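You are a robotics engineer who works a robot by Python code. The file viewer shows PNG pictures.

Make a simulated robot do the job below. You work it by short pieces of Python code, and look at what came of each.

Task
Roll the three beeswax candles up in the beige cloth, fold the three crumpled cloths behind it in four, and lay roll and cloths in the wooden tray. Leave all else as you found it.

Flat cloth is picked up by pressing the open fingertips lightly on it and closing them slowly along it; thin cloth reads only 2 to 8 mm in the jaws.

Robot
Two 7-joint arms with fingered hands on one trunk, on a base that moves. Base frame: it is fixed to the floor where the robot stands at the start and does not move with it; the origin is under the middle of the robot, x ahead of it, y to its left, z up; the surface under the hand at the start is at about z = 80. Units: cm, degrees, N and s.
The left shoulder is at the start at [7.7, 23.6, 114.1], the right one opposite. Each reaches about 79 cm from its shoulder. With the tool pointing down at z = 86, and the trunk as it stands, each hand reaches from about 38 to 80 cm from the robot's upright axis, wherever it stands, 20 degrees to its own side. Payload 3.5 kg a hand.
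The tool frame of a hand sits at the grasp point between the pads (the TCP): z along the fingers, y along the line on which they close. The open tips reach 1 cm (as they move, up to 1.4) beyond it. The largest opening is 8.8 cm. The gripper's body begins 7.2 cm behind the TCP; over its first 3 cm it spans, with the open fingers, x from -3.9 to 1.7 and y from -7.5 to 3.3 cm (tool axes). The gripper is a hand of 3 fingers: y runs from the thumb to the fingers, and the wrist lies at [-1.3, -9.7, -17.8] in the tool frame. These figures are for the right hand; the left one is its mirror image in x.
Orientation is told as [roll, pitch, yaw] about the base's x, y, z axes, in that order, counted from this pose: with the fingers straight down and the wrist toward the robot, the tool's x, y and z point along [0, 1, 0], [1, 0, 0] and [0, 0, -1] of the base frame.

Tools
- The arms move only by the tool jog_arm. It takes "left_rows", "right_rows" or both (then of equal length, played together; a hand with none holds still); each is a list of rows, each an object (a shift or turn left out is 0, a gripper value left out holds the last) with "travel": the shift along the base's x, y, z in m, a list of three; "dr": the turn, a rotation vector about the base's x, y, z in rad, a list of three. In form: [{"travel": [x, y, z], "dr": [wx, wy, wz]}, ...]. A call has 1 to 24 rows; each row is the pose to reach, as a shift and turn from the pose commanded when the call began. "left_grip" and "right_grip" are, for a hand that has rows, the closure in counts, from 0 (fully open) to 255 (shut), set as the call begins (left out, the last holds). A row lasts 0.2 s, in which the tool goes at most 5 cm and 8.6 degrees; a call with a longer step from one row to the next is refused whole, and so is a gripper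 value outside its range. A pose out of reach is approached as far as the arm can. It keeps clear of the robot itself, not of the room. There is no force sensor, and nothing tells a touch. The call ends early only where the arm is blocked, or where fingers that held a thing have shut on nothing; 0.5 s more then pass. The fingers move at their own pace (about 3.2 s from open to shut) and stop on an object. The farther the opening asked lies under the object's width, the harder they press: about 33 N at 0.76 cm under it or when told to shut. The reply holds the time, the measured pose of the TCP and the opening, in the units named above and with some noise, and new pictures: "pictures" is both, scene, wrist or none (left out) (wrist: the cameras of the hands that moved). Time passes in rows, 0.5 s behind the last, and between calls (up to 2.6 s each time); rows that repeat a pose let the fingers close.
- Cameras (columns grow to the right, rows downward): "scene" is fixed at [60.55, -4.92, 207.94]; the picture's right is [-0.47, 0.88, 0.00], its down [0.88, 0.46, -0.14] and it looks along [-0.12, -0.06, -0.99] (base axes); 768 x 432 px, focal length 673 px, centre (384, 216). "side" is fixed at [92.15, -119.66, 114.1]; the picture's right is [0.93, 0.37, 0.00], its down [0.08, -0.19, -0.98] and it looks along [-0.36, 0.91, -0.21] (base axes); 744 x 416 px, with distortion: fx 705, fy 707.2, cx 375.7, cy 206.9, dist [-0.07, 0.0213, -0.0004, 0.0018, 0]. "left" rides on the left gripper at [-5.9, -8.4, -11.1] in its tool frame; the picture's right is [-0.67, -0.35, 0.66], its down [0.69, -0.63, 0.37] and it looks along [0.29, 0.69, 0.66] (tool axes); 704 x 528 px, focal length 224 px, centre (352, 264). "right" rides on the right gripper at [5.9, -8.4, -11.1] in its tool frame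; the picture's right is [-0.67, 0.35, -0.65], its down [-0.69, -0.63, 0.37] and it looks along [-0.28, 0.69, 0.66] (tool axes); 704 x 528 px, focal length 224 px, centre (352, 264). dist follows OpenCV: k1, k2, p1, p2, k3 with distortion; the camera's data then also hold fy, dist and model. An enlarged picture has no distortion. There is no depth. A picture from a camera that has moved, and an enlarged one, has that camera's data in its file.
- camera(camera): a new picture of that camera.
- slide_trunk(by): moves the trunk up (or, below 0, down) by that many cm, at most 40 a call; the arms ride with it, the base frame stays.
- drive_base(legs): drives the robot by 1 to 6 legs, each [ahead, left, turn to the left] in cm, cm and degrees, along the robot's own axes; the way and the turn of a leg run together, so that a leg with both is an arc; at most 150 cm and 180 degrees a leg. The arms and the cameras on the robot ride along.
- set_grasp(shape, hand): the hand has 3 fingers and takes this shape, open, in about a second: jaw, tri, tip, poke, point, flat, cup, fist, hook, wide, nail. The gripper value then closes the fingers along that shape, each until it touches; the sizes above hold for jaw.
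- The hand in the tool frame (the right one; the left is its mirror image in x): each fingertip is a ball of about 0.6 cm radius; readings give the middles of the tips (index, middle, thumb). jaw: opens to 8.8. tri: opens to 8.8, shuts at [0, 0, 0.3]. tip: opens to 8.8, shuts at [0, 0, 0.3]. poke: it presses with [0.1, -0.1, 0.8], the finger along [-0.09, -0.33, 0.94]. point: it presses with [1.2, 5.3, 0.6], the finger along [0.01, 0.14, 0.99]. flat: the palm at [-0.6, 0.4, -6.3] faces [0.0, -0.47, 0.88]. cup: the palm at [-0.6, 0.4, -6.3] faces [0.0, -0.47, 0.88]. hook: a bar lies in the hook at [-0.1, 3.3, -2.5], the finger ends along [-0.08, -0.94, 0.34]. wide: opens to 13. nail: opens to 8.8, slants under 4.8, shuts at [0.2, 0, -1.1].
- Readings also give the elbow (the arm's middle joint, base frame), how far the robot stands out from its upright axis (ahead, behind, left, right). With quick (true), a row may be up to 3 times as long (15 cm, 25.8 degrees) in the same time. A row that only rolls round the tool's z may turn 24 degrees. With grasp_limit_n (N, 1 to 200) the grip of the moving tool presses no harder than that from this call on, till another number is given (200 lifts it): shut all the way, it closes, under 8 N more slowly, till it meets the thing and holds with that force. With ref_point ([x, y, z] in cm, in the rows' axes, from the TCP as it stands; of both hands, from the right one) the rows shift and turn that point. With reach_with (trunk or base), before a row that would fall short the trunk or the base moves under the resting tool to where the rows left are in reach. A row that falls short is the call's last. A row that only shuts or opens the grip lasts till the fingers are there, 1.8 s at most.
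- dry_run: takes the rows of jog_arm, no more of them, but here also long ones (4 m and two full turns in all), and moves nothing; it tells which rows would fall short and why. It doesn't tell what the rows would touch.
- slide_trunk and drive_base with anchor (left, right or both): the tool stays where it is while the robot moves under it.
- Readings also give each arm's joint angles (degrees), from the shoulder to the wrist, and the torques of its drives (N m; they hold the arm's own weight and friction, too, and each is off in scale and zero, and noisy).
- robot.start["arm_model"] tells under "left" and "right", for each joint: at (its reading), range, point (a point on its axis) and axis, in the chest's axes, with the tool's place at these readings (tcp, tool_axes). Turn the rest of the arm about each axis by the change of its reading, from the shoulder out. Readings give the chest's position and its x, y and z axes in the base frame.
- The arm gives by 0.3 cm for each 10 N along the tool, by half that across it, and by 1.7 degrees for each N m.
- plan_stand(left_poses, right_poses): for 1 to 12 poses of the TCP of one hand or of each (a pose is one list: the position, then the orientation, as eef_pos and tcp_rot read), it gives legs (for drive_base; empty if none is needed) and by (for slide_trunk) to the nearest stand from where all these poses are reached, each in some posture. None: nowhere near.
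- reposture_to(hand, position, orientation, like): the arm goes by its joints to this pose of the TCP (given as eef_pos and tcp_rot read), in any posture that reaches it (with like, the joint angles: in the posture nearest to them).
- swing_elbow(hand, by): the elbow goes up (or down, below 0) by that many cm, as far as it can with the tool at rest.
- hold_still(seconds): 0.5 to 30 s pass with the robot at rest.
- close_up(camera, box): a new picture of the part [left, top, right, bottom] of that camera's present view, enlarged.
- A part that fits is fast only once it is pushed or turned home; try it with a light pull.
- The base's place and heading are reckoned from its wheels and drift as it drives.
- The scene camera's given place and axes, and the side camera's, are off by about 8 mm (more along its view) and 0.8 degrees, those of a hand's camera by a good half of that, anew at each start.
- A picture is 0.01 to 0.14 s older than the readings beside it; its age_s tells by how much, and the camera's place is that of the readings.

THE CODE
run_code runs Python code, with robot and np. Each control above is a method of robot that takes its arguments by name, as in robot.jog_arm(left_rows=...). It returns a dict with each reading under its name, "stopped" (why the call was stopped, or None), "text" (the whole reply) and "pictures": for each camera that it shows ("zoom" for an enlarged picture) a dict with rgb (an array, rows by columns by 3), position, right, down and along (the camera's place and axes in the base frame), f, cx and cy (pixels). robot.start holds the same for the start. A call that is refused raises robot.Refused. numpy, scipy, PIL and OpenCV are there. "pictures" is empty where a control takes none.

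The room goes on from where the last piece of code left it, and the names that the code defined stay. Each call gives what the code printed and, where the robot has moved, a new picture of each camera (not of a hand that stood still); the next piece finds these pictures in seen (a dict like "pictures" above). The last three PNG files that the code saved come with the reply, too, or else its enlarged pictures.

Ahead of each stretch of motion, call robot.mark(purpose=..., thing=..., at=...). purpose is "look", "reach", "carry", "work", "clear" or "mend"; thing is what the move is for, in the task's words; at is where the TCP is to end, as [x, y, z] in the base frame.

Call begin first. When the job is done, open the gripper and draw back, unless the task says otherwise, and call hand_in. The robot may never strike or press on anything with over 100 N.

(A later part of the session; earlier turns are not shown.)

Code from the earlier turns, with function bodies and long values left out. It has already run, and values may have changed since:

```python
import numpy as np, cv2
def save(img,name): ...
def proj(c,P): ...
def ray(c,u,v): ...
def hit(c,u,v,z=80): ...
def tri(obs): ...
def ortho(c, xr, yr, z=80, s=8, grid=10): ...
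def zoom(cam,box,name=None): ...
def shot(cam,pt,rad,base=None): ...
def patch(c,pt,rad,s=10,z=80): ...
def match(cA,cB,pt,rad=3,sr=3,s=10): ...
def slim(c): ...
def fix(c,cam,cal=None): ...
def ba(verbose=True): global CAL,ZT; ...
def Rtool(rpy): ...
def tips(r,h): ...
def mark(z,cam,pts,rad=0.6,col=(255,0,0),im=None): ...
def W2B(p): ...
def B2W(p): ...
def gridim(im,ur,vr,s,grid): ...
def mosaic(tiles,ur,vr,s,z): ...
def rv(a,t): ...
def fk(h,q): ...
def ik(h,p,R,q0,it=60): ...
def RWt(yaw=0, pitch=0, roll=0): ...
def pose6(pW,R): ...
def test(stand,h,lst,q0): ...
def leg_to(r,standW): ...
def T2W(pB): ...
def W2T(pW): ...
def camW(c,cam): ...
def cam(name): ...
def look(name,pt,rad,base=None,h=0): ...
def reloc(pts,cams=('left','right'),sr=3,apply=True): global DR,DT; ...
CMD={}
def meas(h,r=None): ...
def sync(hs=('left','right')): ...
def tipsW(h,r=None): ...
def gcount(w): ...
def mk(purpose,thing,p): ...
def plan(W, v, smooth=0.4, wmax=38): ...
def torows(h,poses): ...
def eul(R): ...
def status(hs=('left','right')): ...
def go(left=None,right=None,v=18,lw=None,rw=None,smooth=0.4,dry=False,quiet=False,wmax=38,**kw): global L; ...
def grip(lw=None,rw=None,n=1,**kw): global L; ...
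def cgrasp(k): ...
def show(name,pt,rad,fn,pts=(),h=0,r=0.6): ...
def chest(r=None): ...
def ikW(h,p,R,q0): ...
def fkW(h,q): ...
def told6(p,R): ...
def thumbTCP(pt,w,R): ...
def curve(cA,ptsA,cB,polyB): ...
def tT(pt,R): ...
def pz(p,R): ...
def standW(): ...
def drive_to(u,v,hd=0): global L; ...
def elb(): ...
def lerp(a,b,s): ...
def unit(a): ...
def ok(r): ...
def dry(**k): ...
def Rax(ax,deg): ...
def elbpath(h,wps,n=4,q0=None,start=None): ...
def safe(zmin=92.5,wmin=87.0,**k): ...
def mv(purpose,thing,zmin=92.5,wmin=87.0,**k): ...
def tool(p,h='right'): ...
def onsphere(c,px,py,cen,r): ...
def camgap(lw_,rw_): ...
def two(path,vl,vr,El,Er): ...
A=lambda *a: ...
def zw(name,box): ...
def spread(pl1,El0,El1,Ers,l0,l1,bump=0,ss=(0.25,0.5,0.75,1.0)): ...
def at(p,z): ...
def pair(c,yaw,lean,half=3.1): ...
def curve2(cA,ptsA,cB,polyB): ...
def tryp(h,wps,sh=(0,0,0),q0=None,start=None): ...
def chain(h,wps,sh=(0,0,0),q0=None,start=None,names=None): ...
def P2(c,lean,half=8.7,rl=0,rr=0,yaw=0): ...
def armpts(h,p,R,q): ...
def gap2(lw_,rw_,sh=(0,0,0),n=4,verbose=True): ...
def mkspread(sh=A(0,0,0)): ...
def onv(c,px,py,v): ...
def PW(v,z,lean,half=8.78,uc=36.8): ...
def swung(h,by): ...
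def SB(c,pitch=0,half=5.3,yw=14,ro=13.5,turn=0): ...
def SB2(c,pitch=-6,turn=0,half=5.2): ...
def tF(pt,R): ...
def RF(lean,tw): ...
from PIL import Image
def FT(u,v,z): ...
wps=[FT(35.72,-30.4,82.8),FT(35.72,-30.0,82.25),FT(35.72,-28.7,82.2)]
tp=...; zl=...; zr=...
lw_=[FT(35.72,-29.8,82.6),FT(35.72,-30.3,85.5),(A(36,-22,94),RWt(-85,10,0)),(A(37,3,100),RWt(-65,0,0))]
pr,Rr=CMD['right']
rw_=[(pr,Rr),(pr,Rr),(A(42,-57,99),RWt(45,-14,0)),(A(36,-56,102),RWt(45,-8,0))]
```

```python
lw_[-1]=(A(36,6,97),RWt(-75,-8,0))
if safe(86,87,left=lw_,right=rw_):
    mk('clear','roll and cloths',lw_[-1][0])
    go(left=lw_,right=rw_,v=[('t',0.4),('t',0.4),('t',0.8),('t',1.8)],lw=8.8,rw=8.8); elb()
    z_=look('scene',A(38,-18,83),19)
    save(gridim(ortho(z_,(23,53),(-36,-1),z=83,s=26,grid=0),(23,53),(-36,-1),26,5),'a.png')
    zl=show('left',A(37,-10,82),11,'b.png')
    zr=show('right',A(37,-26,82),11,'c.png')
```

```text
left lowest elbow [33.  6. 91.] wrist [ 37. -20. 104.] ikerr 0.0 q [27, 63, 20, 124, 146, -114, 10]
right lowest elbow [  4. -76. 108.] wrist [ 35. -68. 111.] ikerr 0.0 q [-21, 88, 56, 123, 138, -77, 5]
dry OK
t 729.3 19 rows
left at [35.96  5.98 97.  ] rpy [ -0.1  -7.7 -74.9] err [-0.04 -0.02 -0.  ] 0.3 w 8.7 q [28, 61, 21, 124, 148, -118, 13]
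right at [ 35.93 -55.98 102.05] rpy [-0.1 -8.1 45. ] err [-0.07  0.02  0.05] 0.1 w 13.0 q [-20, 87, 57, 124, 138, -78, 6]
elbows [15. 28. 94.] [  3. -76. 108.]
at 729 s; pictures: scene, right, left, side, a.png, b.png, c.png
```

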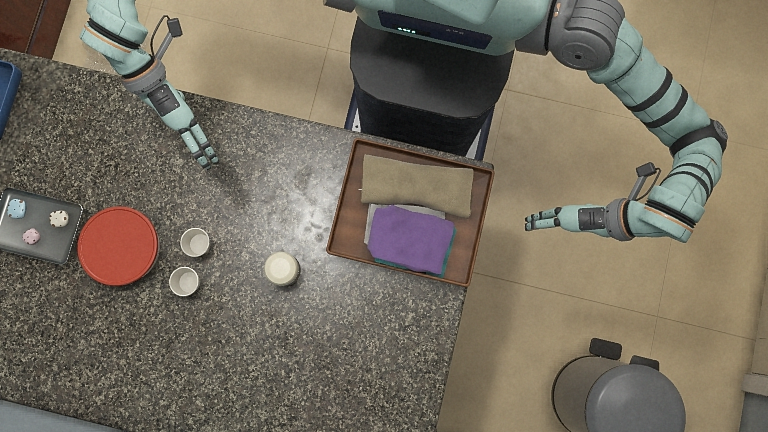

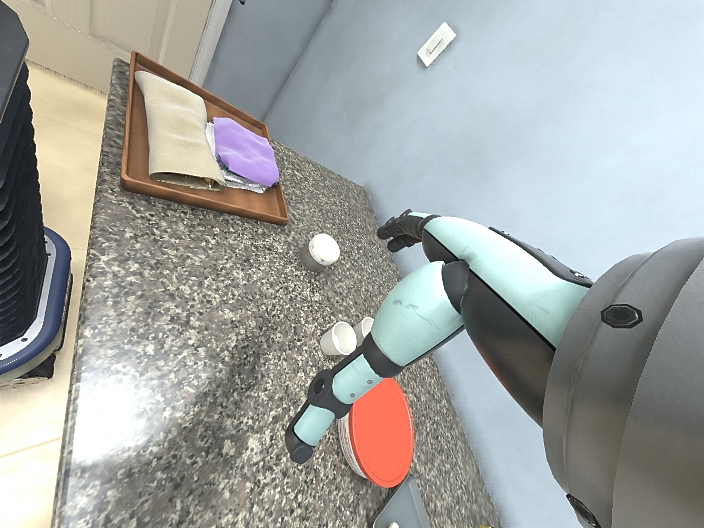

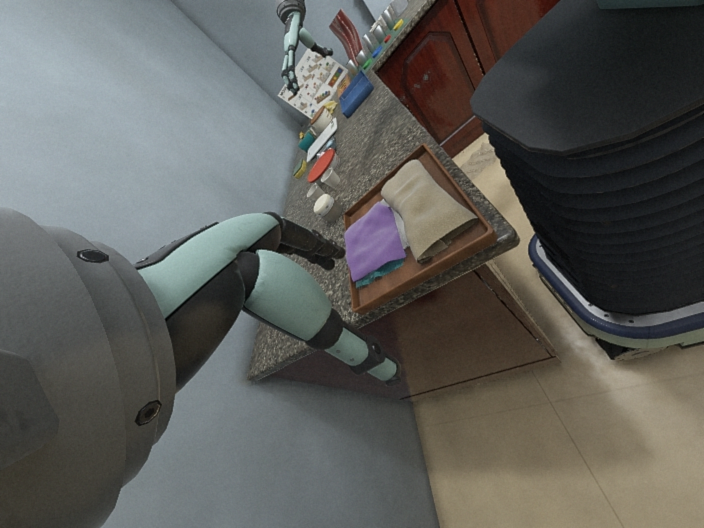

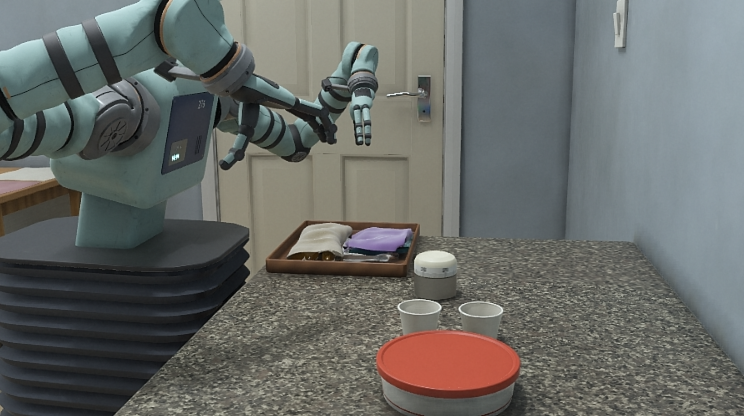

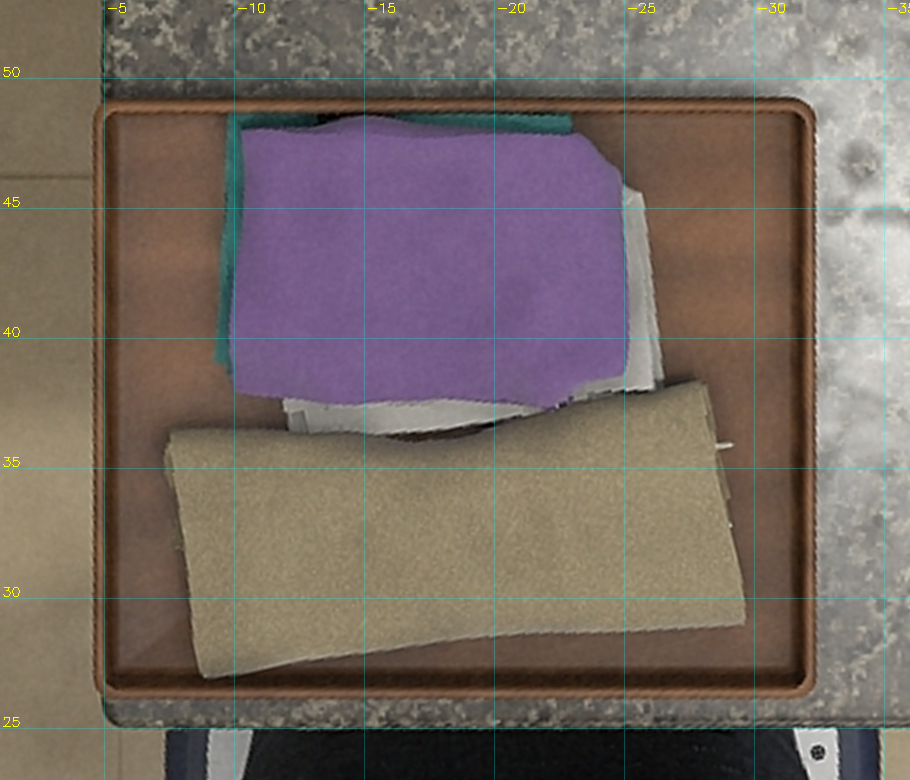

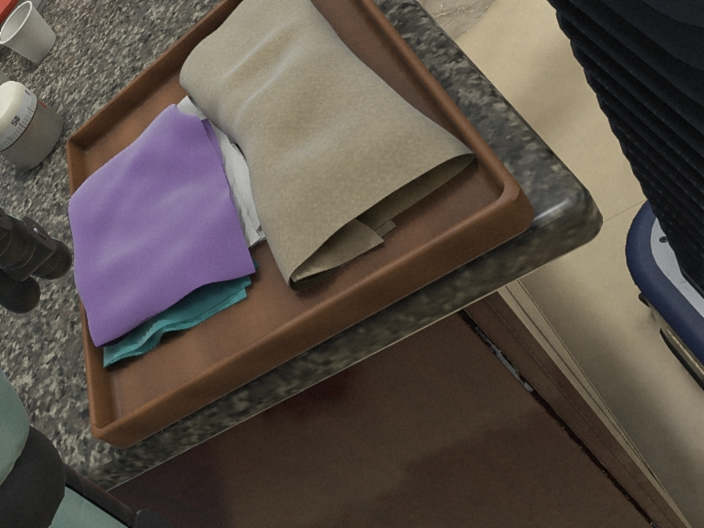

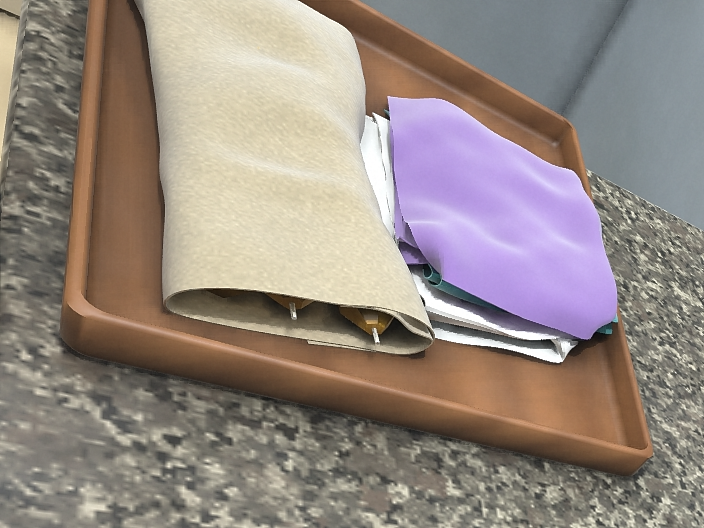

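```python
s0=robot.start['pictures']['scene']['rgb']; s1=robot.camera(camera='scene')['pictures']['scene']['rgb']
Image.fromarray(np.vstack([s0,s1])).resize((1152,1296)).save('a.png')
s0=robot.start['pictures']['side']['rgb']; s1=robot.camera(camera='side')['pictures']['side']['rgb']
Image.fromarray(np.vstack([s0,s1])).save('b.png')
zl=show('left',A(32,-8.5,82),5,'c.png')
```

```text
at 729 s; pictures: a.png, b.png, c.png
```

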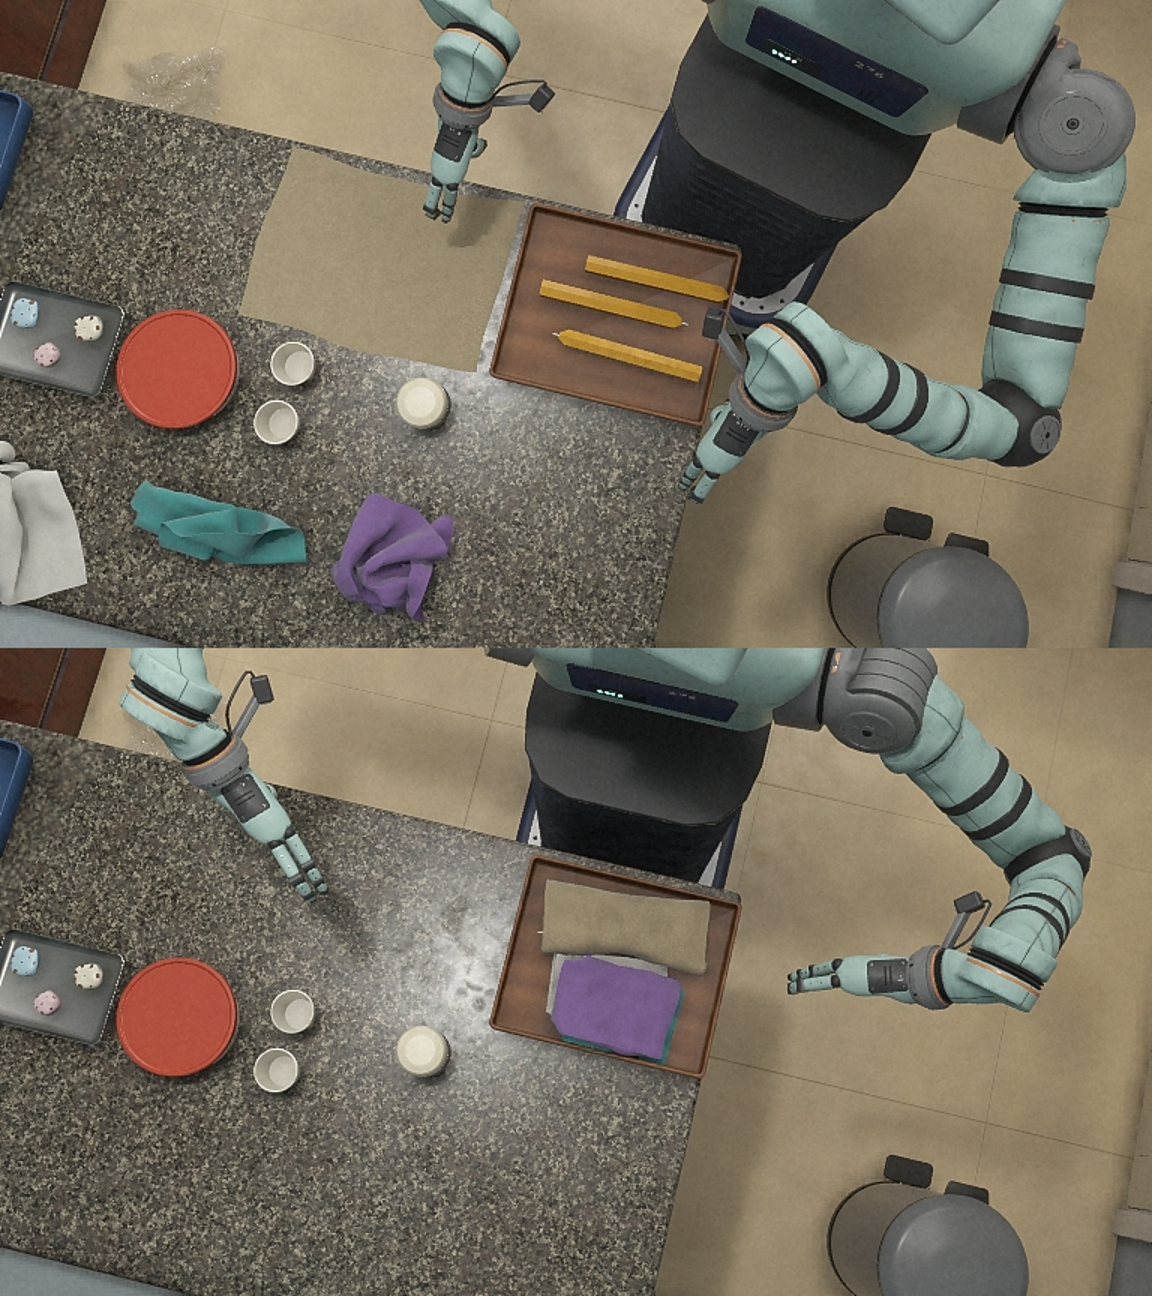

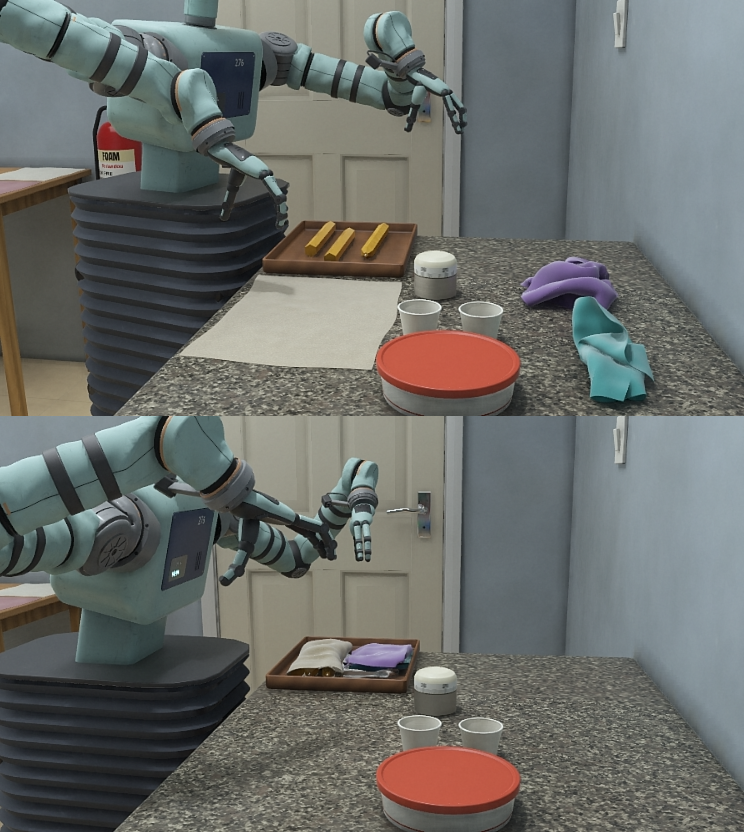

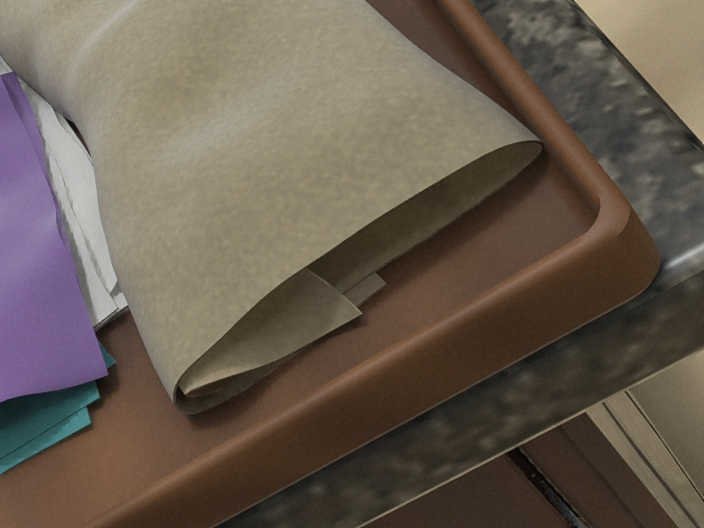

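Request:
hand_in()

```text
Handed in.
```

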